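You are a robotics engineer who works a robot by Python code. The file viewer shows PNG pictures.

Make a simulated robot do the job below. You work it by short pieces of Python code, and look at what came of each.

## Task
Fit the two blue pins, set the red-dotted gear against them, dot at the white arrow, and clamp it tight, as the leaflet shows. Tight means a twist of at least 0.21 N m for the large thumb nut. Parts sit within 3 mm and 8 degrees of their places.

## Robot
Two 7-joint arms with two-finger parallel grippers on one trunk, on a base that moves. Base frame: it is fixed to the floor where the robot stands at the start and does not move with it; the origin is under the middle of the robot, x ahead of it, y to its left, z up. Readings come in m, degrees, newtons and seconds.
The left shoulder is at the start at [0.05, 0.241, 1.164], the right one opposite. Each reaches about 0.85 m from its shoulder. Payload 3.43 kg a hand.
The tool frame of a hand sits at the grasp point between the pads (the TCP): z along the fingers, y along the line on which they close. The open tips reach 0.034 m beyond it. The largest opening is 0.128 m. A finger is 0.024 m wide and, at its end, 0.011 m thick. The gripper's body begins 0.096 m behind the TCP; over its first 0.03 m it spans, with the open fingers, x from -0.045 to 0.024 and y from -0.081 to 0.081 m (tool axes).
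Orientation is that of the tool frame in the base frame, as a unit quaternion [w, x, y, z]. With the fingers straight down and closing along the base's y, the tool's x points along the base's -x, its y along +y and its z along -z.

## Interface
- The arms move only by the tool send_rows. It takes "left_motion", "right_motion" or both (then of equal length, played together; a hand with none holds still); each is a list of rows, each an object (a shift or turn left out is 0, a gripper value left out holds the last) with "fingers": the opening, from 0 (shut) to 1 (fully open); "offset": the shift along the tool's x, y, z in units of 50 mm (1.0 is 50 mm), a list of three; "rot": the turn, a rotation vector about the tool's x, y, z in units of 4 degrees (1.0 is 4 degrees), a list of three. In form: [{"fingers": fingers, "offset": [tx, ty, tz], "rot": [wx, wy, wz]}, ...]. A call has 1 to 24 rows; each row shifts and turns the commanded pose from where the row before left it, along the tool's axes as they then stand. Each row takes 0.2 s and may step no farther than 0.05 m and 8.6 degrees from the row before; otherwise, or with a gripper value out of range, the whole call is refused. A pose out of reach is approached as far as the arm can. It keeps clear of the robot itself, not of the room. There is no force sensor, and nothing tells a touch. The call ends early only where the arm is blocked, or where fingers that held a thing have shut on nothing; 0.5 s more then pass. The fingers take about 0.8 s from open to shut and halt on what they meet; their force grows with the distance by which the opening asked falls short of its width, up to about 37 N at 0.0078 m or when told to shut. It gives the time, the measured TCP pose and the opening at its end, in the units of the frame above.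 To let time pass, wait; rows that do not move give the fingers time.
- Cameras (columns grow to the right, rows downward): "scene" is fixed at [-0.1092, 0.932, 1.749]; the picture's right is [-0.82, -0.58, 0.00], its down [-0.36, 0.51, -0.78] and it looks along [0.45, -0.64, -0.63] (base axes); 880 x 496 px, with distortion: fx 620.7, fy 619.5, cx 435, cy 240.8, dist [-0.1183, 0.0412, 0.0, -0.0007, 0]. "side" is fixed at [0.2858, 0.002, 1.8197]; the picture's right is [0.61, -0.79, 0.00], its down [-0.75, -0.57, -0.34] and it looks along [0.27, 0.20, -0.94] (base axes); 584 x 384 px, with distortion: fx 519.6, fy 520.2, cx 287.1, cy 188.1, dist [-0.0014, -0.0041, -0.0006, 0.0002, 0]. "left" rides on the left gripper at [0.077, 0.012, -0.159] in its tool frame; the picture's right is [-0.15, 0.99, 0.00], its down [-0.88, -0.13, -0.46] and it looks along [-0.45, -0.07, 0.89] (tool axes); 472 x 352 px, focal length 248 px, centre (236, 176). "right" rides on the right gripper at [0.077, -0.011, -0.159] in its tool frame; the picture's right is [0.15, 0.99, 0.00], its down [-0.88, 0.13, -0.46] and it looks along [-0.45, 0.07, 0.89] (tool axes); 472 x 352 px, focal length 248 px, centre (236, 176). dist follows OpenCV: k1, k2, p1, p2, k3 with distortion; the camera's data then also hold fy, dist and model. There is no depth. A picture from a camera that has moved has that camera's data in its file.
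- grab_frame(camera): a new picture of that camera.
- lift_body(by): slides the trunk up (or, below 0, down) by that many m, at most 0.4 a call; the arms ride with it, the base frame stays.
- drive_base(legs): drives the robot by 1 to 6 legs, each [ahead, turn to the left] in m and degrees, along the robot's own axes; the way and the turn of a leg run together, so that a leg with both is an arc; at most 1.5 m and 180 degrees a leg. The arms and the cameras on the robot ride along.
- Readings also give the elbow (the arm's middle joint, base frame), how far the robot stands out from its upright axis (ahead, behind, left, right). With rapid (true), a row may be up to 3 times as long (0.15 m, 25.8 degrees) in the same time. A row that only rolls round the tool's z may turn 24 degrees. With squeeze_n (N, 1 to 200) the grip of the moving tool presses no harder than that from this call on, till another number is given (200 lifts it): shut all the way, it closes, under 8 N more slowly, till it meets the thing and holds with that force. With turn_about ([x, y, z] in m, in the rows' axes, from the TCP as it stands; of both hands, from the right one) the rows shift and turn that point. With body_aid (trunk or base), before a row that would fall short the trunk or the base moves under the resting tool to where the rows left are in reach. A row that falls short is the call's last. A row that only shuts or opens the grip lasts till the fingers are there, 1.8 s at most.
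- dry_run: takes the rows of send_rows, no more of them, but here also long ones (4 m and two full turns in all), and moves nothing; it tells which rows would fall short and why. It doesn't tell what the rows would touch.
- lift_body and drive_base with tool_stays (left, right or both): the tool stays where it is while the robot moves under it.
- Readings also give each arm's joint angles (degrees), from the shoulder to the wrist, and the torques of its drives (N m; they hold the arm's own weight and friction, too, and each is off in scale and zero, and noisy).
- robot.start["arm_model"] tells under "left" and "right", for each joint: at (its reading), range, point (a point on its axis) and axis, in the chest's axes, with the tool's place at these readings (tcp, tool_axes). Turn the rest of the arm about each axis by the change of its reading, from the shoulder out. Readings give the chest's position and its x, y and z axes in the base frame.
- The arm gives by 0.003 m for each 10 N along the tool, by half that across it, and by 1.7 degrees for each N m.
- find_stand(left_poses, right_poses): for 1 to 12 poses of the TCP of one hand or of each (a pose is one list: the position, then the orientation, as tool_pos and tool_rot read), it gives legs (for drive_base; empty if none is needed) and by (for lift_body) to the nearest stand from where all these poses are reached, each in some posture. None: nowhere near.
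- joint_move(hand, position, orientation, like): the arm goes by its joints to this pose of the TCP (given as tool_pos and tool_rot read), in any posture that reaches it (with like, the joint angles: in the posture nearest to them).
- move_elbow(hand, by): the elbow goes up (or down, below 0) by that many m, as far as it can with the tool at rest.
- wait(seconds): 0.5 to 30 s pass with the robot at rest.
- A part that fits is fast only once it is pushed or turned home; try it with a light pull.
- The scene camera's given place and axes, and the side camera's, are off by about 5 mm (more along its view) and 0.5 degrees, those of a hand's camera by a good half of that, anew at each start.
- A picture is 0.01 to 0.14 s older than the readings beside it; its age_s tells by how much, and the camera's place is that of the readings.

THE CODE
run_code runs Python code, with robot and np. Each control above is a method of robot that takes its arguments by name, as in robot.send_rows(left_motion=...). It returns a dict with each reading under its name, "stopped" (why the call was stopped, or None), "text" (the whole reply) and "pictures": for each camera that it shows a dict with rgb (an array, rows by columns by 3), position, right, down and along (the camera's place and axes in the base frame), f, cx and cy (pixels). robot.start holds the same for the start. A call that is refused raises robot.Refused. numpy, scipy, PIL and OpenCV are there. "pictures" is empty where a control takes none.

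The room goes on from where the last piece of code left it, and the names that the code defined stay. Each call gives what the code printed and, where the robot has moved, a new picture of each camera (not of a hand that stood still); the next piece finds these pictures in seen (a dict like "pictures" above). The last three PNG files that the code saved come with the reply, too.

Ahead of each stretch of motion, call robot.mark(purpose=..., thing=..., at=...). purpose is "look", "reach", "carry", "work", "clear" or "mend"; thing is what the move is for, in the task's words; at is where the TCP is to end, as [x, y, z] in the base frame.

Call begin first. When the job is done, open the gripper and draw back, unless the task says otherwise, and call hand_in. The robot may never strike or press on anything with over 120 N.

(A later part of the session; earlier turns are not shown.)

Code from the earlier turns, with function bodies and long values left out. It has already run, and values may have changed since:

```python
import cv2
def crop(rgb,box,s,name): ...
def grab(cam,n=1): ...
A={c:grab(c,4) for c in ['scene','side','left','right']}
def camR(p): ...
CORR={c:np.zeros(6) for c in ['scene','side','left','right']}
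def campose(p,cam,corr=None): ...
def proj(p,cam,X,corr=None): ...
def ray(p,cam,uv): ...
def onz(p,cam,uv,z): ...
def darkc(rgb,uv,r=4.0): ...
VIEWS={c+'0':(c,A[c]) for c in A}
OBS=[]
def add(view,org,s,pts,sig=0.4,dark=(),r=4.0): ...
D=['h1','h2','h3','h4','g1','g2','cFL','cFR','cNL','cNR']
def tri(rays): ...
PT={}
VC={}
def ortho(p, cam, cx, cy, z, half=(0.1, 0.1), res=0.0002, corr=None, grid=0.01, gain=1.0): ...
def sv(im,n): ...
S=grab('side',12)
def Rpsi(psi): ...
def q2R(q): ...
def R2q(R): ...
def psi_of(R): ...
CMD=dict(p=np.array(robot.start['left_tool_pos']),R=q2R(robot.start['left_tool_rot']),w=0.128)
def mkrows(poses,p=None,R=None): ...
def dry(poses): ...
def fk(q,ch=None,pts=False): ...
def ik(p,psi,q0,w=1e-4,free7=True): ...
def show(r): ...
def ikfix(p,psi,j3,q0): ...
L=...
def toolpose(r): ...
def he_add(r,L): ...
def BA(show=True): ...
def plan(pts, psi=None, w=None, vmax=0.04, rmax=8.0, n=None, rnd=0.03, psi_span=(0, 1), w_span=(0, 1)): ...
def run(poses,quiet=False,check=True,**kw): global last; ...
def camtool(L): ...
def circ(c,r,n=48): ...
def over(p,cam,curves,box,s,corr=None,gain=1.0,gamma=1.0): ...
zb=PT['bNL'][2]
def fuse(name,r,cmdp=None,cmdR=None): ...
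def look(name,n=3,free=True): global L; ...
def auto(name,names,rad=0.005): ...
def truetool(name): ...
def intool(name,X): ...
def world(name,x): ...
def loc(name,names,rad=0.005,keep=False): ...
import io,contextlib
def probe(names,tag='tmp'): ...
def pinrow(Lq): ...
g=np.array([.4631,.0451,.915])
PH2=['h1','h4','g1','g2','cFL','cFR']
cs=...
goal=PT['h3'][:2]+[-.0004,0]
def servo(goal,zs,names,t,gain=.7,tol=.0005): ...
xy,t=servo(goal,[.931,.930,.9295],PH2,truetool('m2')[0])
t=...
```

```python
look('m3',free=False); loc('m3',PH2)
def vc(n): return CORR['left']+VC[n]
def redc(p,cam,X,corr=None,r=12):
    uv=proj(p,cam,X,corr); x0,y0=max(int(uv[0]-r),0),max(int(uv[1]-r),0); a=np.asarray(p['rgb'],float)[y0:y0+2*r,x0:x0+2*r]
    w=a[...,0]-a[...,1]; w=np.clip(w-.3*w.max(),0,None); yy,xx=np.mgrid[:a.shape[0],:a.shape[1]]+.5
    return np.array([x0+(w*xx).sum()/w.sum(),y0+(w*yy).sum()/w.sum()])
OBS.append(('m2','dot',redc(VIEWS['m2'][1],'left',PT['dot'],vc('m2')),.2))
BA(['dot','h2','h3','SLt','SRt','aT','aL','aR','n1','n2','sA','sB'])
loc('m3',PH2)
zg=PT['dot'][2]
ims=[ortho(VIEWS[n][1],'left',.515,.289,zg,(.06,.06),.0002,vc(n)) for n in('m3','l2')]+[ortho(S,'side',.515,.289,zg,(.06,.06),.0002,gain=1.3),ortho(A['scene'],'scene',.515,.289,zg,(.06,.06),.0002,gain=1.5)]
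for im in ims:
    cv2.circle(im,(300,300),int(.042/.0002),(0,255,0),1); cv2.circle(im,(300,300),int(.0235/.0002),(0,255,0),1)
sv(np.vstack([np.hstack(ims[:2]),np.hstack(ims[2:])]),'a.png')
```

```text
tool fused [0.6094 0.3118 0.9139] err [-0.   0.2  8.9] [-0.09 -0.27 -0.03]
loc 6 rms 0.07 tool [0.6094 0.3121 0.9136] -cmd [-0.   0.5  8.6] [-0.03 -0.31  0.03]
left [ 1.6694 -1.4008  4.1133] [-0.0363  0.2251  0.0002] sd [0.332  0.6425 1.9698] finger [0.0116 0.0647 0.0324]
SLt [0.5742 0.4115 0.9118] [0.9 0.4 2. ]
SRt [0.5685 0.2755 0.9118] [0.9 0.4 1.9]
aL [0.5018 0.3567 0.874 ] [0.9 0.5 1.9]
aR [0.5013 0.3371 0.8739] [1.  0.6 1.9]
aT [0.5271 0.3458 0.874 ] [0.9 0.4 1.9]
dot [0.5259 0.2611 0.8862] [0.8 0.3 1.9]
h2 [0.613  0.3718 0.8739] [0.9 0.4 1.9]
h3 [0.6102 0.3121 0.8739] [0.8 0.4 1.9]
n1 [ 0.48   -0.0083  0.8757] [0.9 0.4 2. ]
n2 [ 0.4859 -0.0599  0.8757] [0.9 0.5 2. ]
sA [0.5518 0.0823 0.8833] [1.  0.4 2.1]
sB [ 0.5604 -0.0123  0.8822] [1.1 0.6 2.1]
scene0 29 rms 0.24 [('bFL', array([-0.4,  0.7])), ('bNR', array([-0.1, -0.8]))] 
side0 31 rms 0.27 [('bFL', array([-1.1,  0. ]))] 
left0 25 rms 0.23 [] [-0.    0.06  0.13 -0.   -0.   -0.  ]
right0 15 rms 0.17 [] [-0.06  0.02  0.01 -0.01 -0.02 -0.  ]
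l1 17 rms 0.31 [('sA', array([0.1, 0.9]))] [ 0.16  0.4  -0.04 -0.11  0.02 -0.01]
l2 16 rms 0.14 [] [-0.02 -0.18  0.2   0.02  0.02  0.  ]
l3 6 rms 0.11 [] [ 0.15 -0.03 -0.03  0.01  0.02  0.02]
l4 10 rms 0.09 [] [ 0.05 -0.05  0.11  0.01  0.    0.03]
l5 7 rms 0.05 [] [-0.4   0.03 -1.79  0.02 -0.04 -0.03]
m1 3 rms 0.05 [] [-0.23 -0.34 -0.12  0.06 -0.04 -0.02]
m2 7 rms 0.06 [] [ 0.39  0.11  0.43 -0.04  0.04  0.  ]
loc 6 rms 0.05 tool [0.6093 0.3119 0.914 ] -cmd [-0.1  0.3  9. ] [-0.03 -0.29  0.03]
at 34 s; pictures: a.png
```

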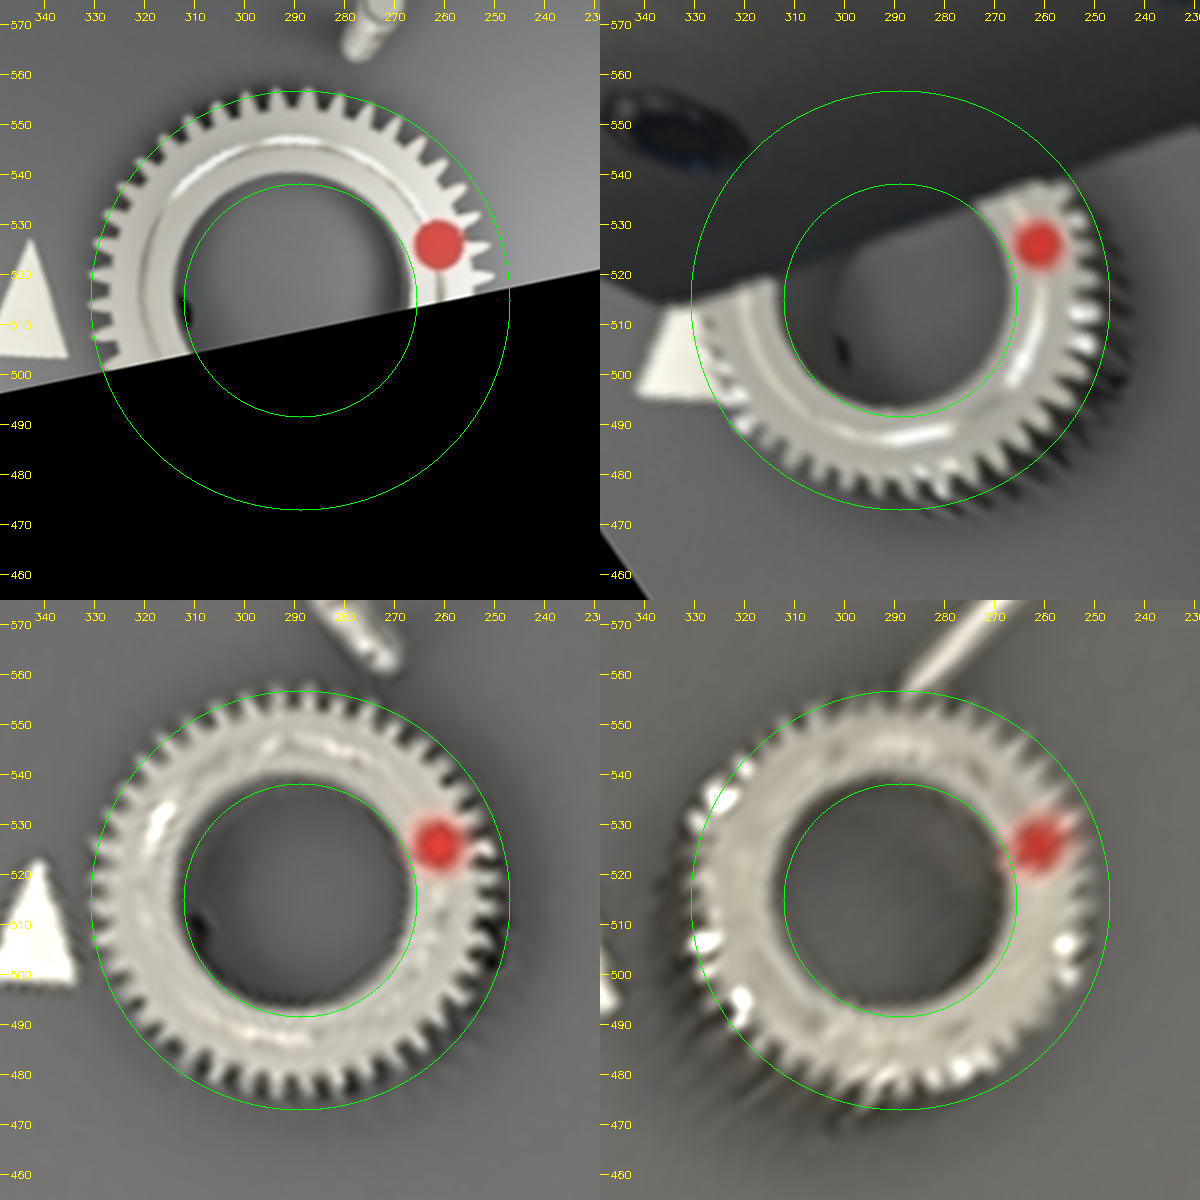

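```python
robot.mark(purpose='clear',thing='second blue pin',at=[*xy,.97])
r=run([((*xy,.910),20,None),((*xy,.913),20,None),((*xy,.913),20,0.032)],quiet=True)
GC=np.array([.5167,.2903]); g=np.array([*GC,.911])
robot.mark(purpose='reach',thing='red-dotted gear',at=g.tolist())
P1=plan([(*xy,.972),(*GC,.972),(*GC,.930)],rnd=0.025,vmax=0.03,psi=125,w=0.098,psi_span=(.12,.88),w_span=(.2,.7),rmax=8.4)
print(len(P1)); r=run(P1)
look('g1'); 
def fingers(name,w):
    out=[]
    for s in(-1,1):
        c=np.array([[.012,w/2],[.012,w/2+.011],[-.012,w/2+.011],[-.012,w/2],[.012,w/2]])*[1,s]
        pts=np.concatenate([np.linspace(a,b,8) for a,b in zip(c[:-1],c[1:])]); out.append(world(name,np.c_[pts,np.full(len(pts),.034)]))
    return out
VC['g1']=np.zeros(6)
sv(over(L,'left',[circ((*GC,zg),.041,90),circ((*GC,zg),.024)]+[circ(PT[n],.005,16) for n in D],(0,0,472,300),3),'a.png')
Sc=grab('scene',3); sv(over(Sc,'scene',fingers('g1',.098),(320,240,420,330),10,gain=1.5),'b.png')
```

```text
19
t 39.0 stop None pos [0.5172, 0.2884, 0.9299] err mm [ 0.5 -1.9 -0.1] rot err [-0.2   0.11  0.08] w 0.0977
   q [86.5, 48.5, -84.5, 87.1, -92.3, 92.8, -16.5] tau [12.88, 0.91, 8.92, 0.64, -0.17, -0.07, 0.04] chest [-0.0006, -0.0001, 1.1635]
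tool fused [0.5172 0.29   0.93  ] err [ 0.5 -0.3  0. ] [-0.09  0.05  0.08]
at 39 s; pictures: scene, left, side, a.png, b.png
```

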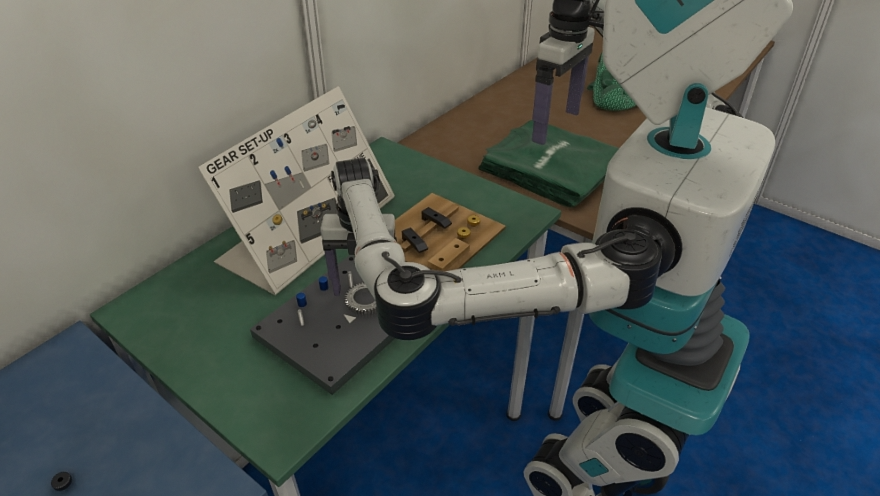

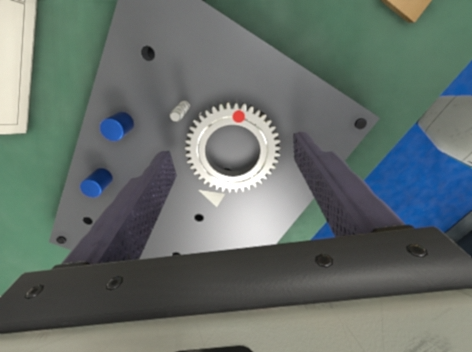

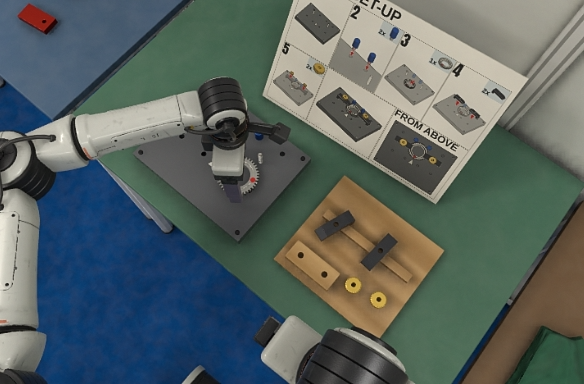

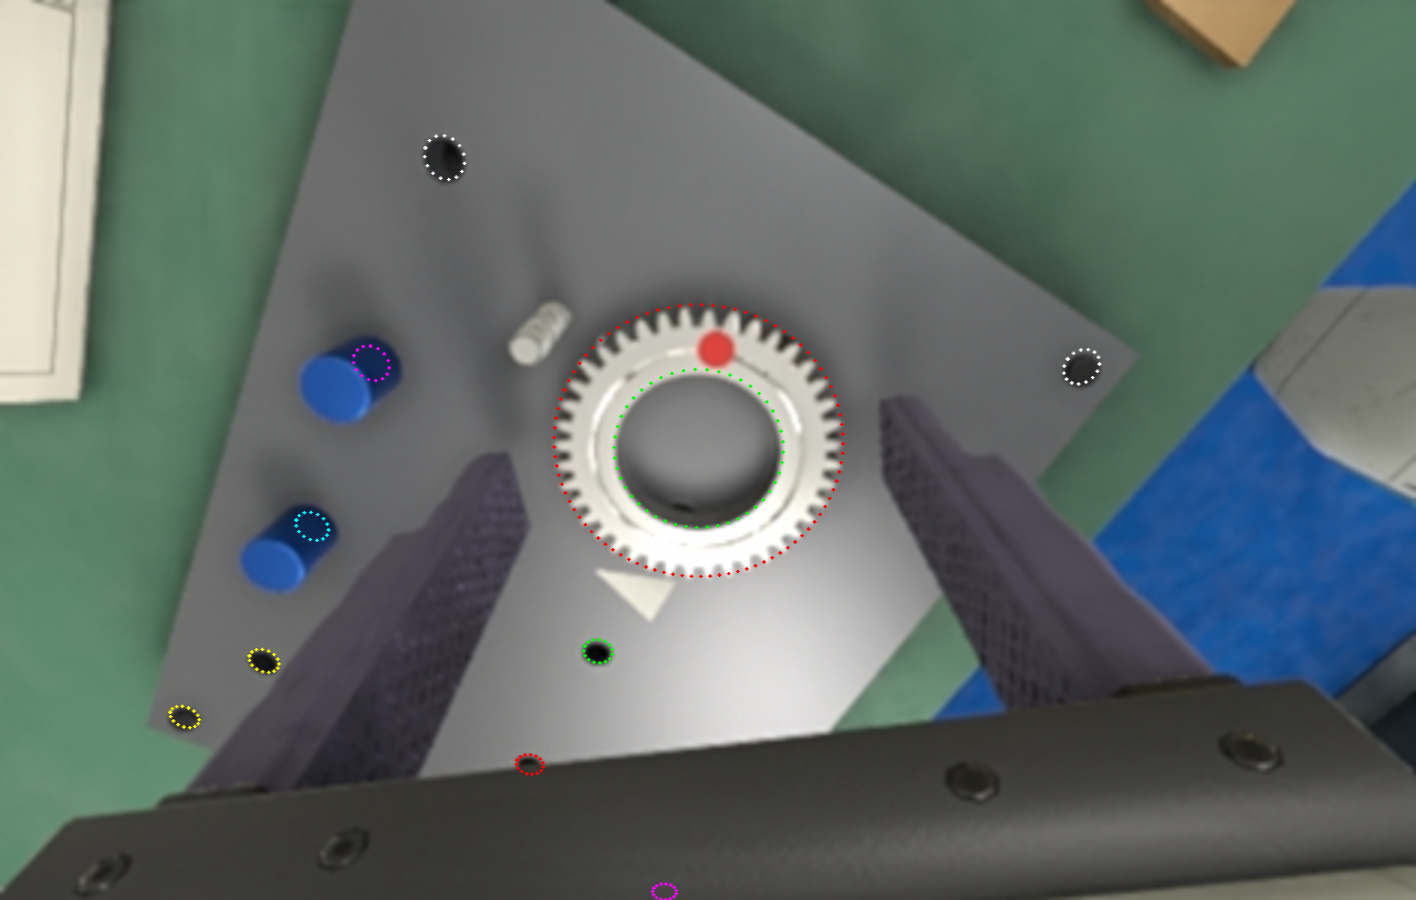

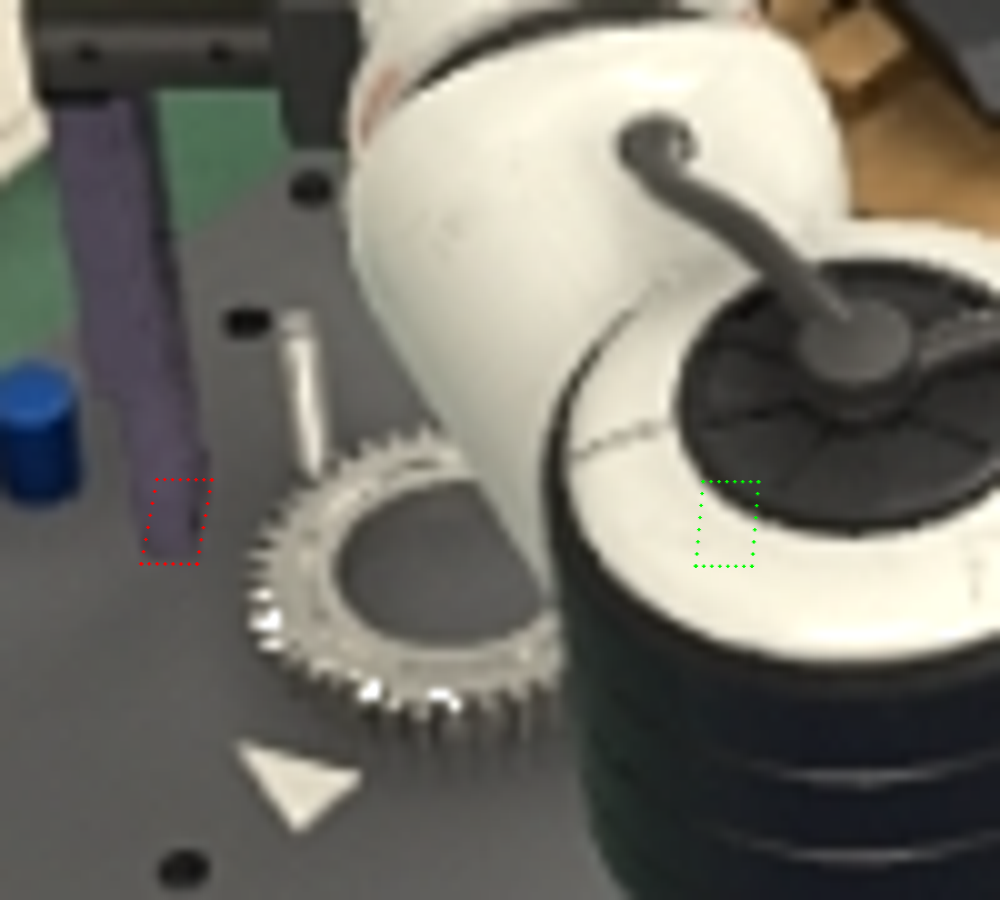

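```python
loc('g1',['h1','h4','g2','cFL','cNR'],keep=True)
OBS.append(('g1','dot',redc(L,'left',PT['dot'],vc('g1')),.2)); add('g1',(0,0),3,dict(SRt=(524,350),aT=(594,570),aL=(651,621)))
with contextlib.redirect_stdout(io.StringIO()): BA([])
print({k:PT[k] for k in('SLt','SRt','h2','h3','dot','aT')})
g=np.array([*GC,.9108])
r=run(plan([g],w=0.092,vmax=0.012)+[(g,125,0.0)])
ux=(PT['h1']-PT['h4'])[:2]; ux=np.array([ux[1],-ux[0]])/np.linalg.norm(ux); uy=np.array([-ux[1],ux[0]]); YAW=np.degrees(np.arctan2(ux[1],ux[0]))
GT=(PT['h2']+PT['h3'])[:2]/2-.040*ux; print('yaw',YAW,'target',GT,(PT['SLt']+PT['SRt'])/2)
assert .07<r['left_gripper_width']<.085
pre=GT-.004*ux
robot.mark(purpose='carry',thing='red-dotted gear',at=[*GT,.911])
r=run(plan([(*GC,.963),(*pre,.963),(*pre,.944)],rnd=0.015,vmax=0.03,psi=15,psi_span=(.27,.9),rmax=8.4))
look('g2'); loc('g2',['h1','h4','g1','g2','cFL','cFR'])
sv(over(L,'left',[circ(world('g2',[0,0,.9108-zg]),.041,90),circ(world('g2',[0,0,.9108-zg]),.024)]+[circ(PT[n],.005,16) for n in D],(0,0,472,300),3,vc('g2')),'a.png')
```

```text
loc 5 rms 0.16 tool [0.5174 0.2894 0.9297] -cmd [ 0.7 -0.9 -0.3] [-0.1   0.02  0.18]
{'SLt': array([0.5738, 0.4115, 0.9126]), 'SRt': array([0.5683, 0.2758, 0.9126]), 'h2': array([0.6127, 0.3719, 0.8743]), 'h3': array([0.6099, 0.3122, 0.8744]), 'dot': array([0.5256, 0.2612, 0.8869]), 'aT': array([0.5268, 0.3459, 0.8744])}
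t 40.5 stop None pos [0.516, 0.29, 0.9117] err mm [-0.7 -0.3  0.9] rot err [-0.2   0.11  0.08] w 0.081
   q [84.7, 48.5, -85.1, 87.0, -93.4, 90.7, -16.6] tau [13.4, 0.51, 8.92, 0.81, -0.13, 0.02, 0.07] chest [-0.0006, -0.0001, 1.1635]
yaw -2.5257984428425595 target [0.5713 0.3438] [0.571  0.3436 0.9126]
t 45.4 stop None pos [0.5679, 0.3443, 0.9436] err mm [ 0.6  0.3 -0.4] rot err [0.34 0.04 0.29] w 0.081
   q [88.5, 44.5, -84.3, 68.4, -93.1, 94.1, -141.1] tau [15.84, 0.27, 9.05, 0.69, -0.1, -0.01, 0.08] chest [0.0002, -0.0007, 1.1631]
tool fused [0.5674 0.3441 0.9438] err [ 0.   0.2 -0.2] [0.22 0.02 0.17]
loc 4 rms 0.08 tool [0.5676 0.3445 0.9434] -cmd [ 0.2  0.5 -0.6] [0.24 0.03 0.21]
at 45 s; pictures: scene, left, side, a.png
```

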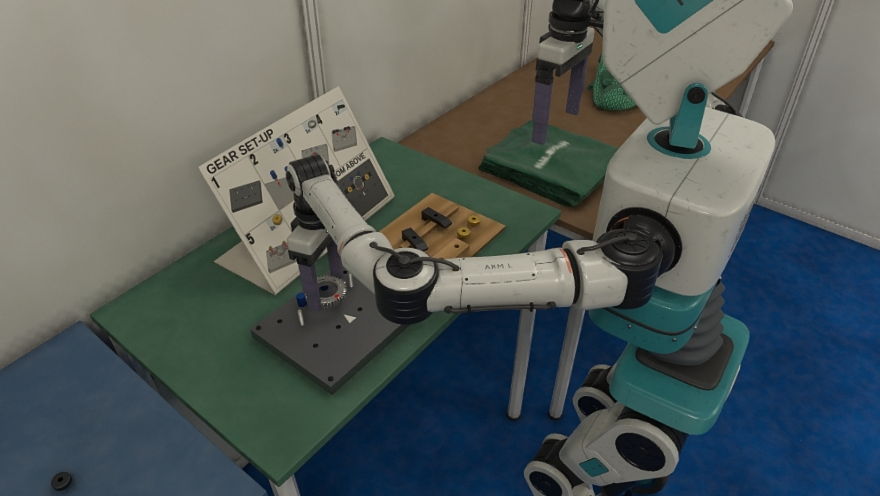

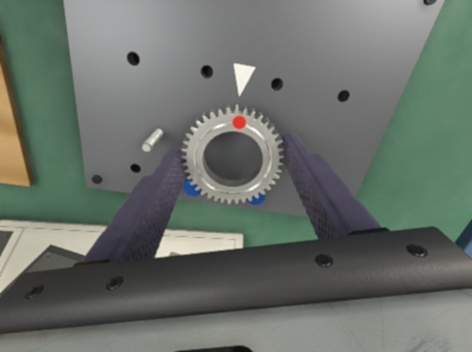

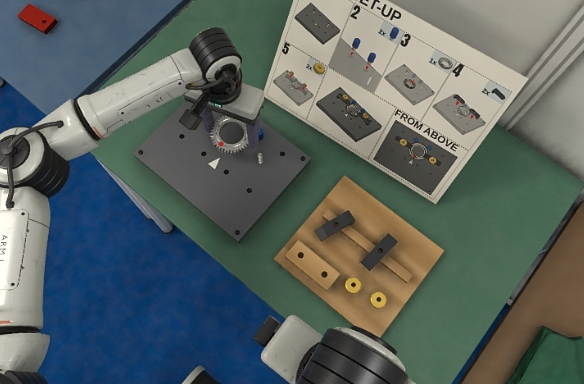

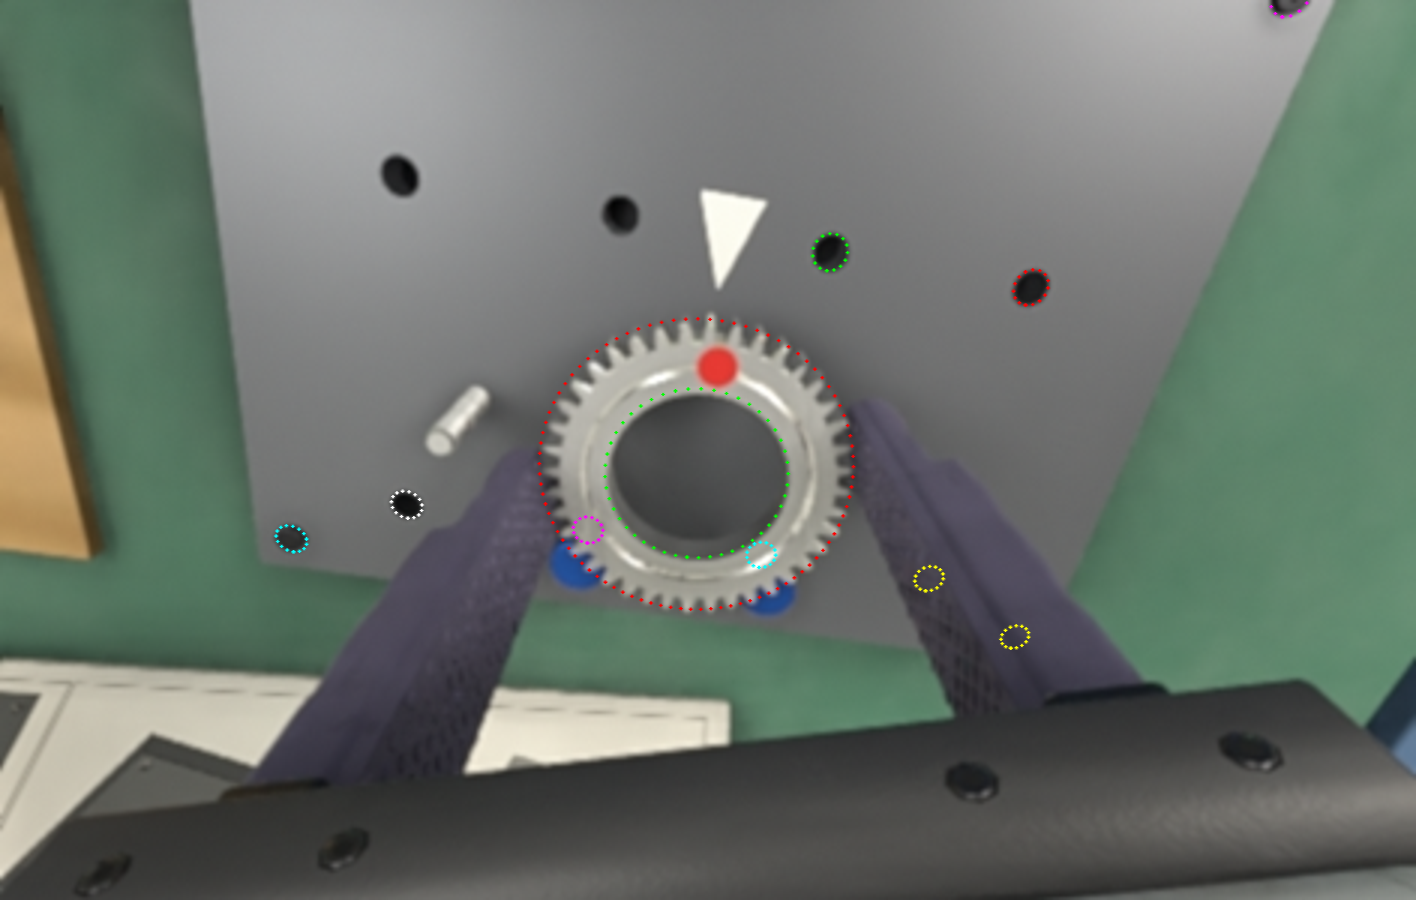

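```python
def onz2(name,uv,z):
    cam,p=VIEWS[name]; t,R=campose(p,cam,vc(name)); d=R@np.array([(uv[0]-p['cx'])/p['f'],(uv[1]-p['cy'])/p['f'],1]); return t+d*(z-t[2])/d[2]
ZP=PT['g1'][2]; zg=PT['dot'][2]
for n,uv in(('g3',(620/3,214/3)),('g4',(399/3,175/3))):
    uv=darkc(L['rgb'],uv,8); PT[n]=onz2('g2',uv,ZP); OBS.append(('g2',n,uv,.15)); print(n,PT[n])
loc('g2',['h4','g1','g2','cFR'],keep=True); add('g2',(0,0),3,dict(SRt=(439,443),aT=(718,290)))
c=world('g2',[.0004,0,.9105-zg]); dw=onz2('g2',redc(L,'left',c-np.r_[.0305*ux,0],vc('g2')),c[2]); ang=np.degrees(np.arctan2(*(dw-c)[1::-1]))%360
print('centre',c,'dot angle',ang,'want',180+YAW,np.linalg.norm(dw-c))
psi=15+np.clip(180+YAW-ang,-4,4)
off=CMD['p'][:2]-c[:2]; print(off)
pre2=pre+off*.7; fin=GT+off*.7+.0007*ux
r=run(plan([(*pre2,.9125)],psi=psi,vmax=0.012)+[((*(pre2*.5+fin*.5),.9116),psi,None),((*fin,.9112),psi,None),((*fin,.9103),psi,None)])
PG=['h4','g1','g2','g3','g4','cFR']
look('g3',free=False); loc('g3',PG)
im=ortho(L,'left',*GT,zg,(.075,.09),.00016,vc('g3')); h,w_=im.shape[:2]
cv2.circle(im,(w_//2,h//2),int(.041/.00016),(0,255,0),1); cv2.circle(im,(w_//2,h//2),int(.0235/.00016),(0,255,0),1); sv(im,'a.png')
```

```text
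g3 [0.5098 0.3166 0.8744]
g4 [0.5074 0.2566 0.8744]
loc 4 rms 0.08 tool [0.5676 0.3445 0.9434] -cmd [ 0.2  0.5 -0.6] [0.24 0.03 0.21]
centre [0.5672 0.3445 0.9197] dot angle 176.4904163099006 want 177.47420155715744 0.029655137795887788
[ 0.0002 -0.0005]
t 47.0 stop None pos [0.5699, 0.3438, 0.9124] err mm [-2.2  0.4  2.1] rot err [ 0.03 -0.23 -0.11] w 0.081
   q [85.3, 44.1, -84.7, 67.3, -93.9, 90.3, -141.2] tau [14.89, 0.65, 8.31, 0.9, -0.22, -0.17, 0.04] chest [0.0001, -0.0008, 1.1631]
tool fused [0.5704 0.3434 0.9118] err [-1.8  0.   1.5] [-0.07 -0.24 -0.09]
loc 6 rms 0.10 tool [0.5709 0.3438 0.9114] -cmd [-1.2  0.4  1.1] [-0.06 -0.24 -0.18]
at 47 s; pictures: scene, left, side, a.png
```

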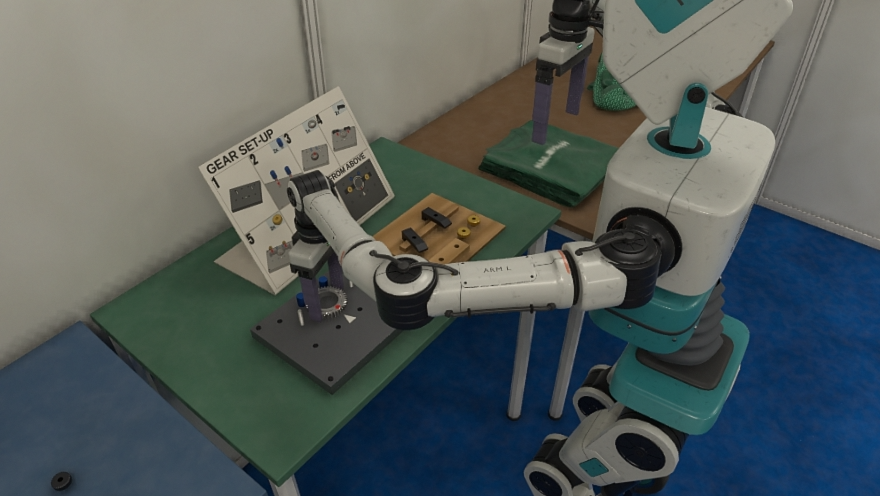

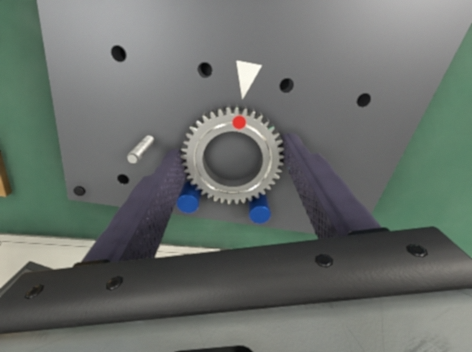

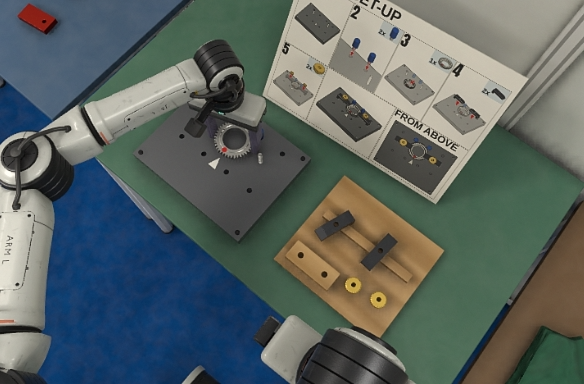

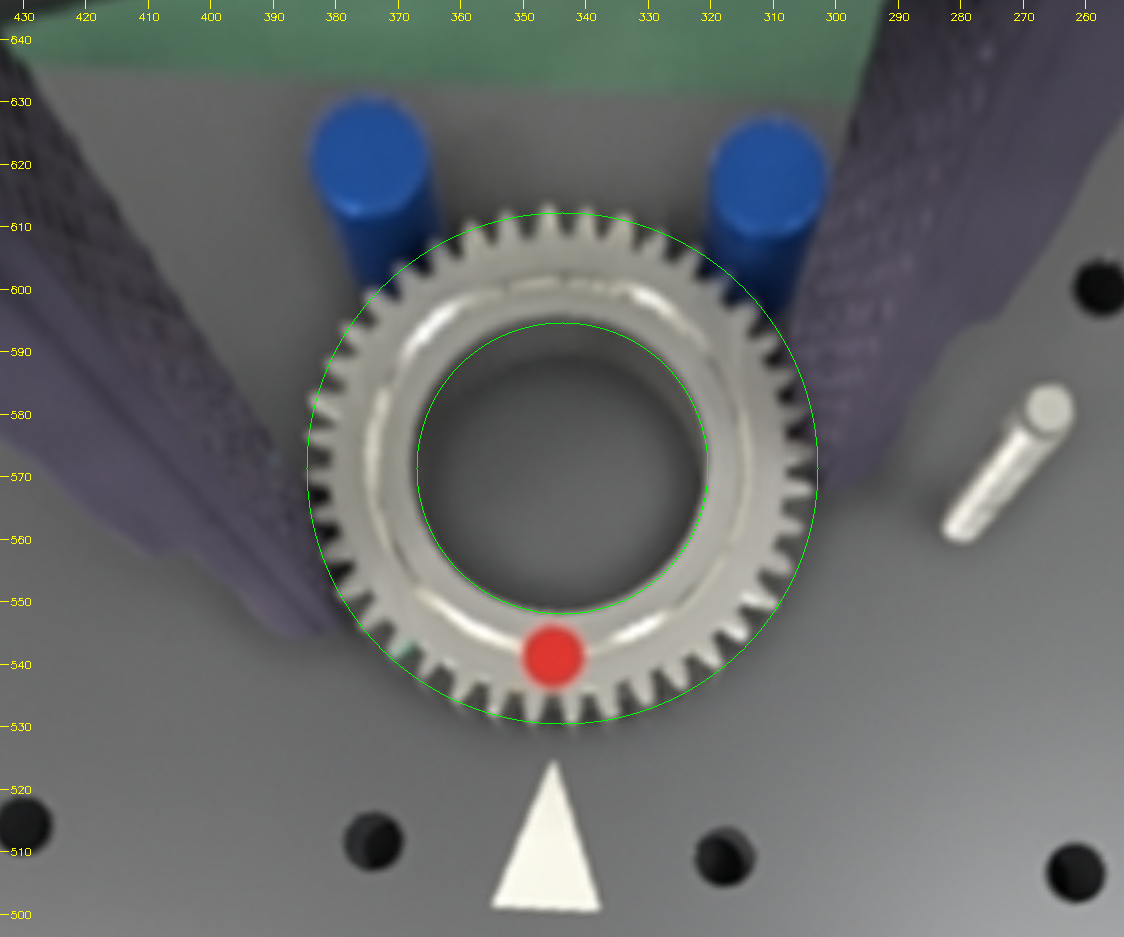

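```python
Sc=grab('scene',6); S2=grab('side',6)
def strap(c,ang,ztop,th=.012):
    a=np.radians(ang); n=np.array([np.cos(a),np.sin(a),0]); m=np.array([-n[1],n[0],0]); c=np.array([c[0],c[1],ztop]); Z=np.array([0,0,1.])
    def poly(P,k=14): return np.concatenate([np.linspace(a,b,k) for a,b in zip(P[:-1],P[1:])])
    top=poly([c-.036*n+.012*m,c+.026*n+.012*m,c+.026*n-.012*m,c-.036*n-.012*m,c-.036*n+.012*m])
    bot=poly([c-.036*n+.012*m,c+.042*n+.012*m,c+.042*n-.012*m,c-.036*n-.012*m,c-.036*n+.012*m])-th*Z
    return [top,bot,circ(c,.005,20)]
print(PT['sA'],PT['sB'],PT['tNL'])
cs=strap(PT['sB'],172.3,PT['sB'][2])+strap(PT['sA'],158.5,PT['sA'][2])
i1=over(VIEWS['l2'][1],'left',cs,(75,155,155,245),7,vc('l2'),gamma=.7); i2=over(VIEWS['l3'][1],'left',cs,(55,170,135,260),7,vc('l3'),gamma=.7)
sv(np.hstack([i1,i2]),'a.png')
i1=over(VIEWS['l1'][1],'left',cs,(155,145,220,215),9,vc('l1'),gamma=.7); i2=over(Sc,'scene',cs,(390,195,460,265),9,gamma=.6)
sv(np.hstack([i1,i2]),'b.png')
sv(over(Sc,'scene',[circ(PT[n],.015,24) for n in('n1','n2')]+[circ((*PT[n][:2],PT['tNL'][2]),.008,16) for n in('n1','n2')],(445,205,495,250),20,gamma=.7),'c.png')
```

```text
[0.5514 0.0824 0.8837] [ 0.5602 -0.0122  0.8827] [0.4325 0.1396 0.8585]
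at 47 s; pictures: a.png, b.png, c.png
```

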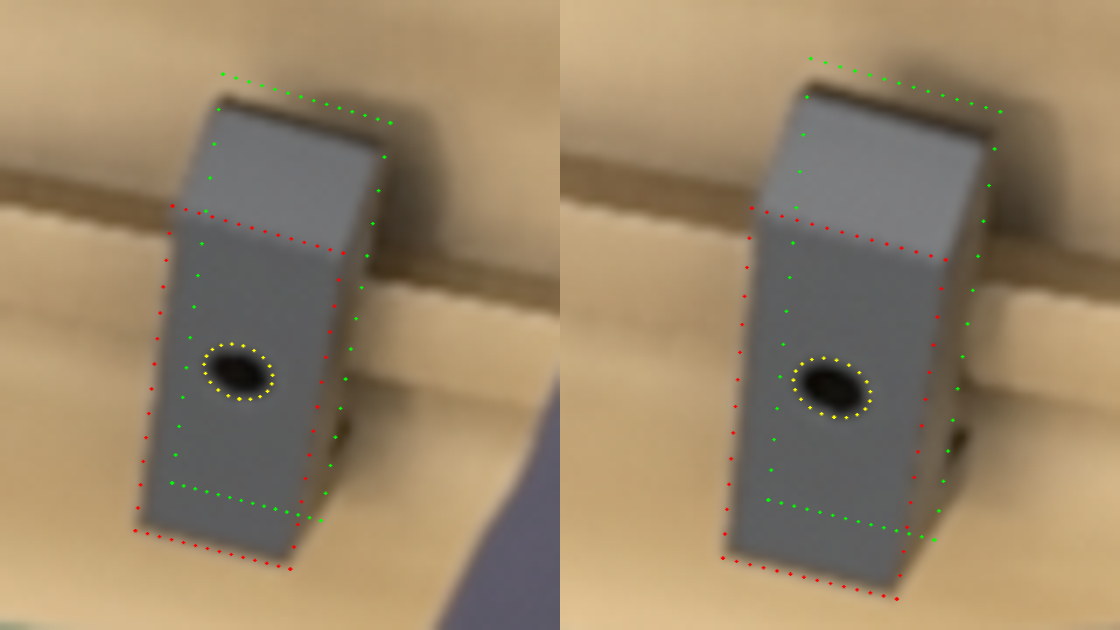

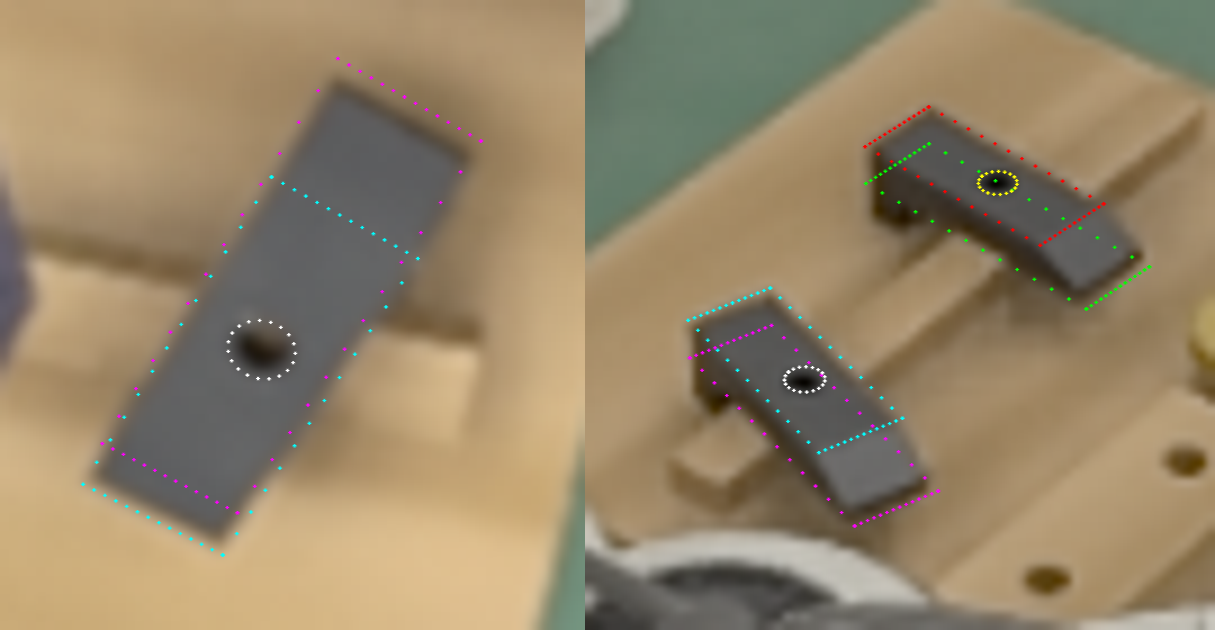

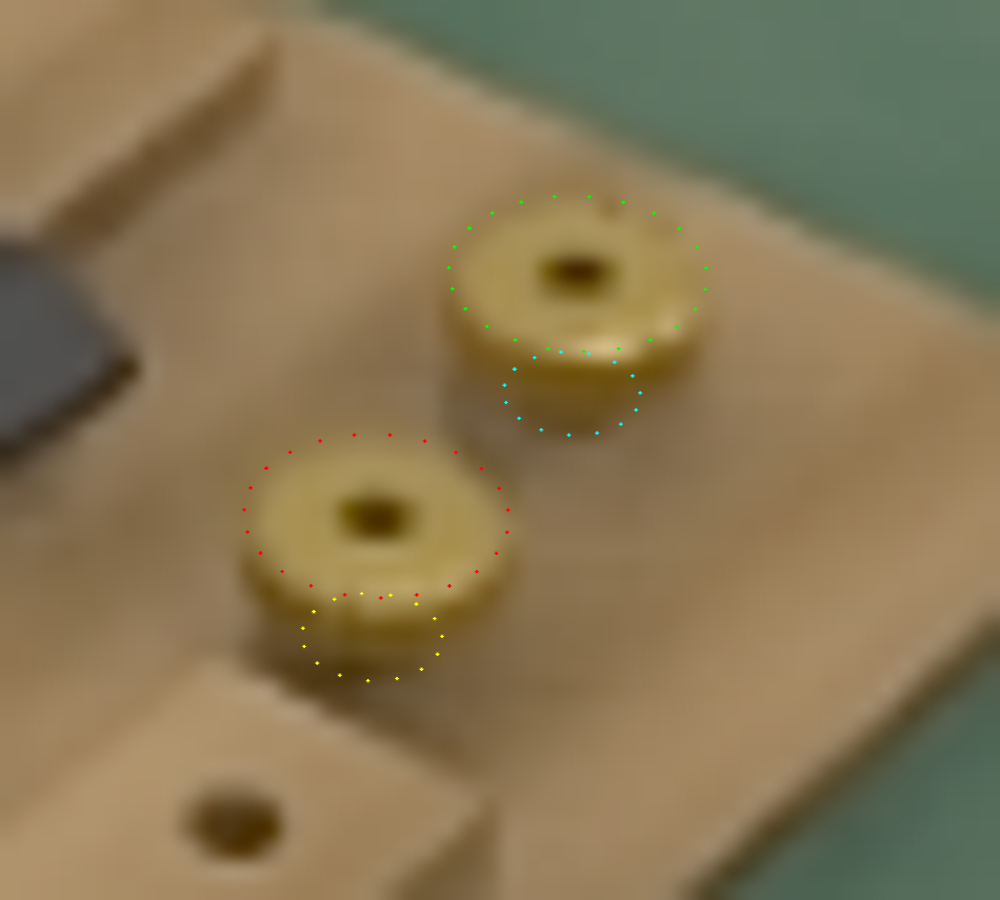

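```python
robot.mark(purpose='clear',thing='red-dotted gear',at=[*GT,.965])
here=np.array([fin[0]-.0005,fin[1]+.0002,.9108])
r=run([(here,CMD['psi'],0.084),(here,CMD['psi'],0.092)],quiet=True)
g=np.array([*PT['sB'][:2],.9078])
robot.mark(purpose='reach',thing='first strap clamp',at=g.tolist())
P1=plan([(*here[:2],.975),(*g[:2],.965),g],rnd=0.025,vmax=0.04,psi=-7.7,w=0.040,psi_span=(.15,.8),w_span=(.2,.7))
r=run(P1)
look('s1'); VC['s1']=np.zeros(6)
sv(over(L,'left',strap(PT['sB'],172.3,PT['sB'][2])+strap(PT['sA'],158.5,PT['sA'][2])+[circ(PT[n],.0155,24) for n in('n1','n2')],(100,0,400,250),4,gamma=.7),'a.png')
S2=grab('side',6)
im=ortho(S2,'side',*GT,zg,(.075,.09),.0002,gain=1.3); h,w_=im.shape[:2]
cv2.circle(im,(w_//2,h//2),int(.041/.0002),(0,255,0),1); cv2.circle(im,(w_//2,h//2),int(.0235/.0002),(0,255,0),1); sv(im,'b.png')
```

```text
t 51.3 stop None pos [0.5622, -0.0132, 0.9081] err mm [ 2.  -1.   0.3] rot err [ 0.11 -0.01  0.25] w 0.0396
   q [87.2, -2.6, -88.4, 48.9, -93.3, 89.6, -136.0] tau [16.03, 0.4, 6.38, 0.81, -0.11, -0.05, 0.07] chest [-0.0002, 0.0, 1.1613]
tool fused [ 0.5613 -0.0129  0.9079] err [ 1.2 -0.8  0.1] [ 0.08 -0.01  0.2 ]
at 51 s; pictures: scene, left, side, a.png, b.png
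```

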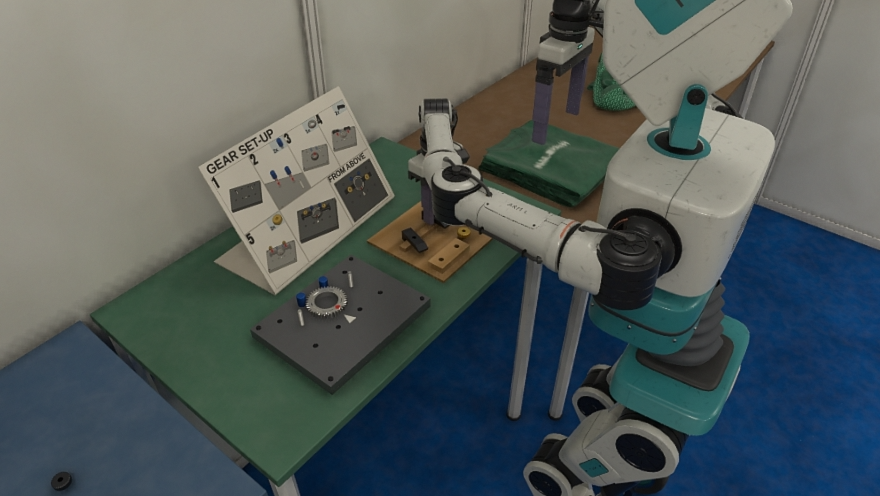

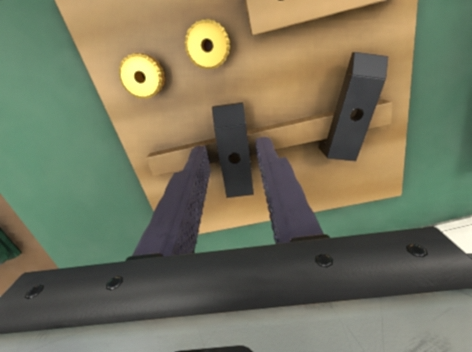

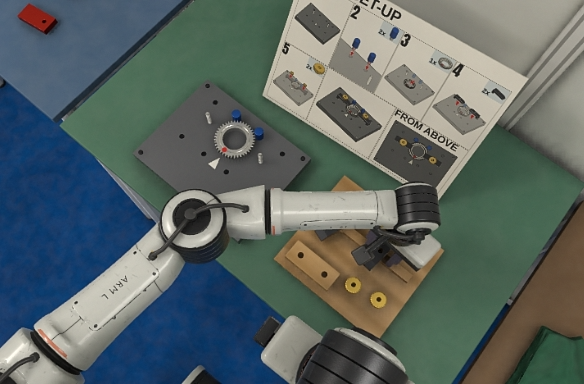

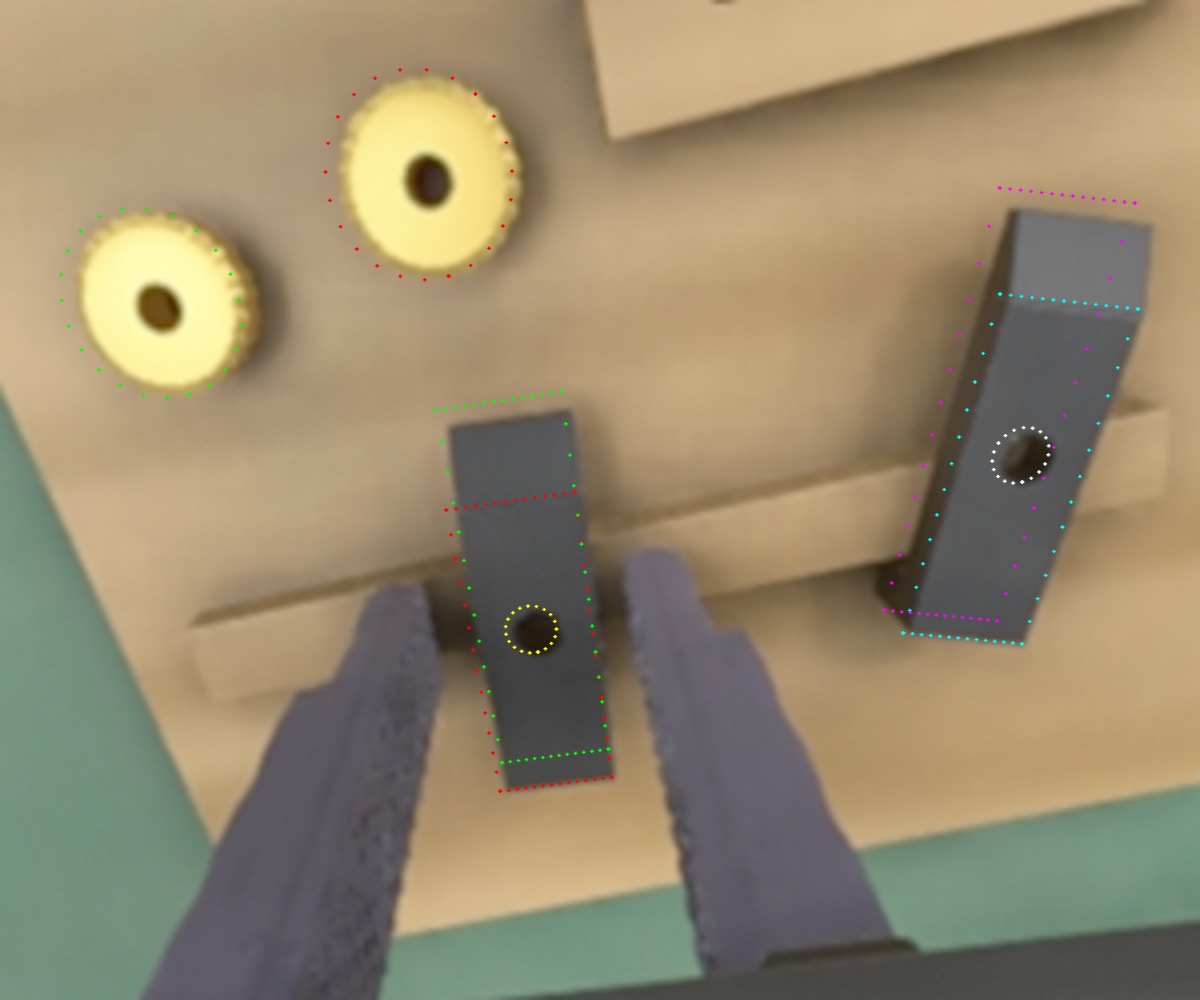

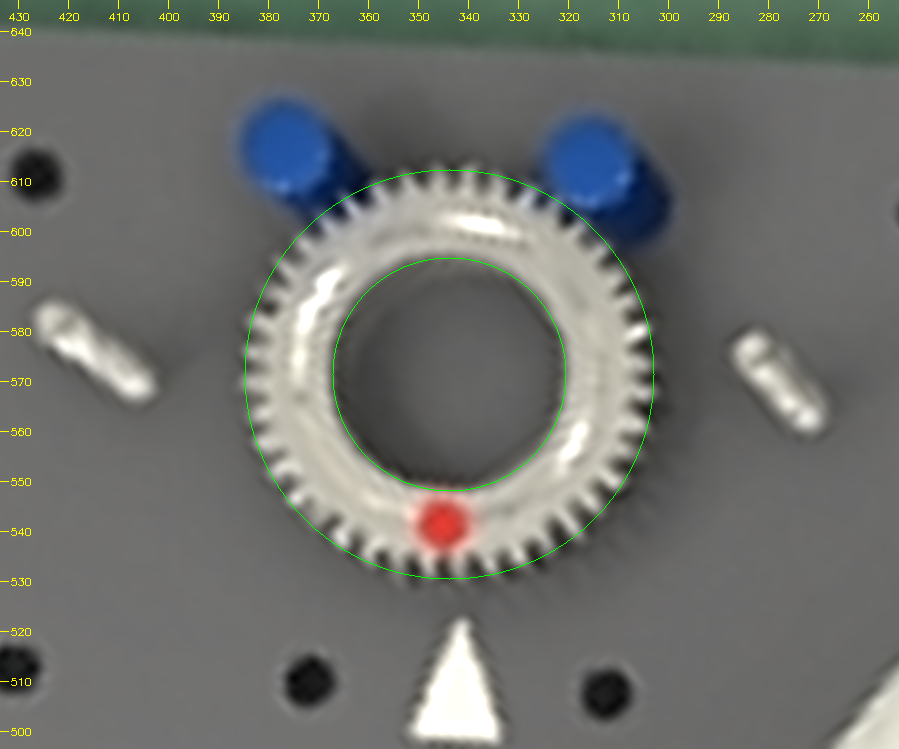

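```python
add('s1',(100,0),4,dict(n1=(428,181),n2=(158,308),sB=(538,632),sA=(1028,459),bFR=(611,140)),sig=.3)
with contextlib.redirect_stdout(io.StringIO()): BA([])
print({k:PT[k] for k in('SLt','SRt','sA','sB','n1','n2','tNL','g1')}); hz=intool('s1',PT['sB']); print(hz,truetool('s1')[0])
g2_=g+[0,.001,0]
r=run([(g2_,-7.7,0.034),(g2_,-7.7,0.0)])
look('s2',free=False)
assert .018<r['left_gripper_width']<.026
xy=PT['SLt'][:2].copy()
robot.mark(purpose='carry',thing='first strap clamp',at=[*xy,.924])
r=run(plan([(*g2_[:2],.98),(*xy,.99),(*xy,.957)],rnd=0.025,vmax=0.04,psi=90+YAW,psi_span=(.1,.9),rmax=8.4))
look('s3'); VC['s3']=np.zeros(6)
sv(over(L,'left',[circ(PT[n],.005,16) for n in D+['g3','g4']]+[circ(PT['SLt'],.004)],(0,0,472,300),3,gamma=.8),'a.png')
```

```text
{'SLt': array([0.5738, 0.4115, 0.9124]), 'SRt': array([0.5683, 0.2759, 0.9124]), 'sA': array([0.5519, 0.0826, 0.8835]), 'sB': array([ 0.5604, -0.0119,  0.8827]), 'n1': array([ 0.48  , -0.008 ,  0.8762]), 'n2': array([ 0.486 , -0.0595,  0.8762]), 'tNL': array([0.4327, 0.1397, 0.8585]), 'g1': array([0.5154, 0.4364, 0.8744])}
[0.0007 0.0017 0.0251] [ 0.5609 -0.0137  0.9078]
t 52.0 stop None pos [0.5601, -0.0126, 0.9072] err mm [-0.1 -1.4 -0.6] rot err [-0.01 -0.11 -0.1 ] w 0.0239
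   q [87.2, -2.0, -88.4, 49.8, -93.3, 89.5, -135.9] tau [15.72, 0.03, 6.49, 0.7, 0.05, 0.15, 0.06] chest [-0.0001, 0.0, 1.1613]
tool fused [ 0.5601 -0.0121  0.9075] err [-0.  -0.9 -0.3] [ 0.03 -0.05 -0.1 ]
t 55.6 stop None pos [0.5727, 0.4112, 0.9583] err mm [-1.1 -0.3  1.3] rot err [0.17 0.16 0.09] w 0.0239
   q [90.7, 46.8, -84.6, 58.8, -92.8, 95.6, -80.4] tau [14.94, -0.13, 8.14, 0.52, -0.04, -0.04, 0.08] chest [-0.0001, 0.0001, 1.1613]
tool fused [0.5732 0.4119 0.9574] err [-0.5  0.4  0.4] [0.12 0.11 0.07]
at 56 s; pictures: scene, left, side, a.png
```

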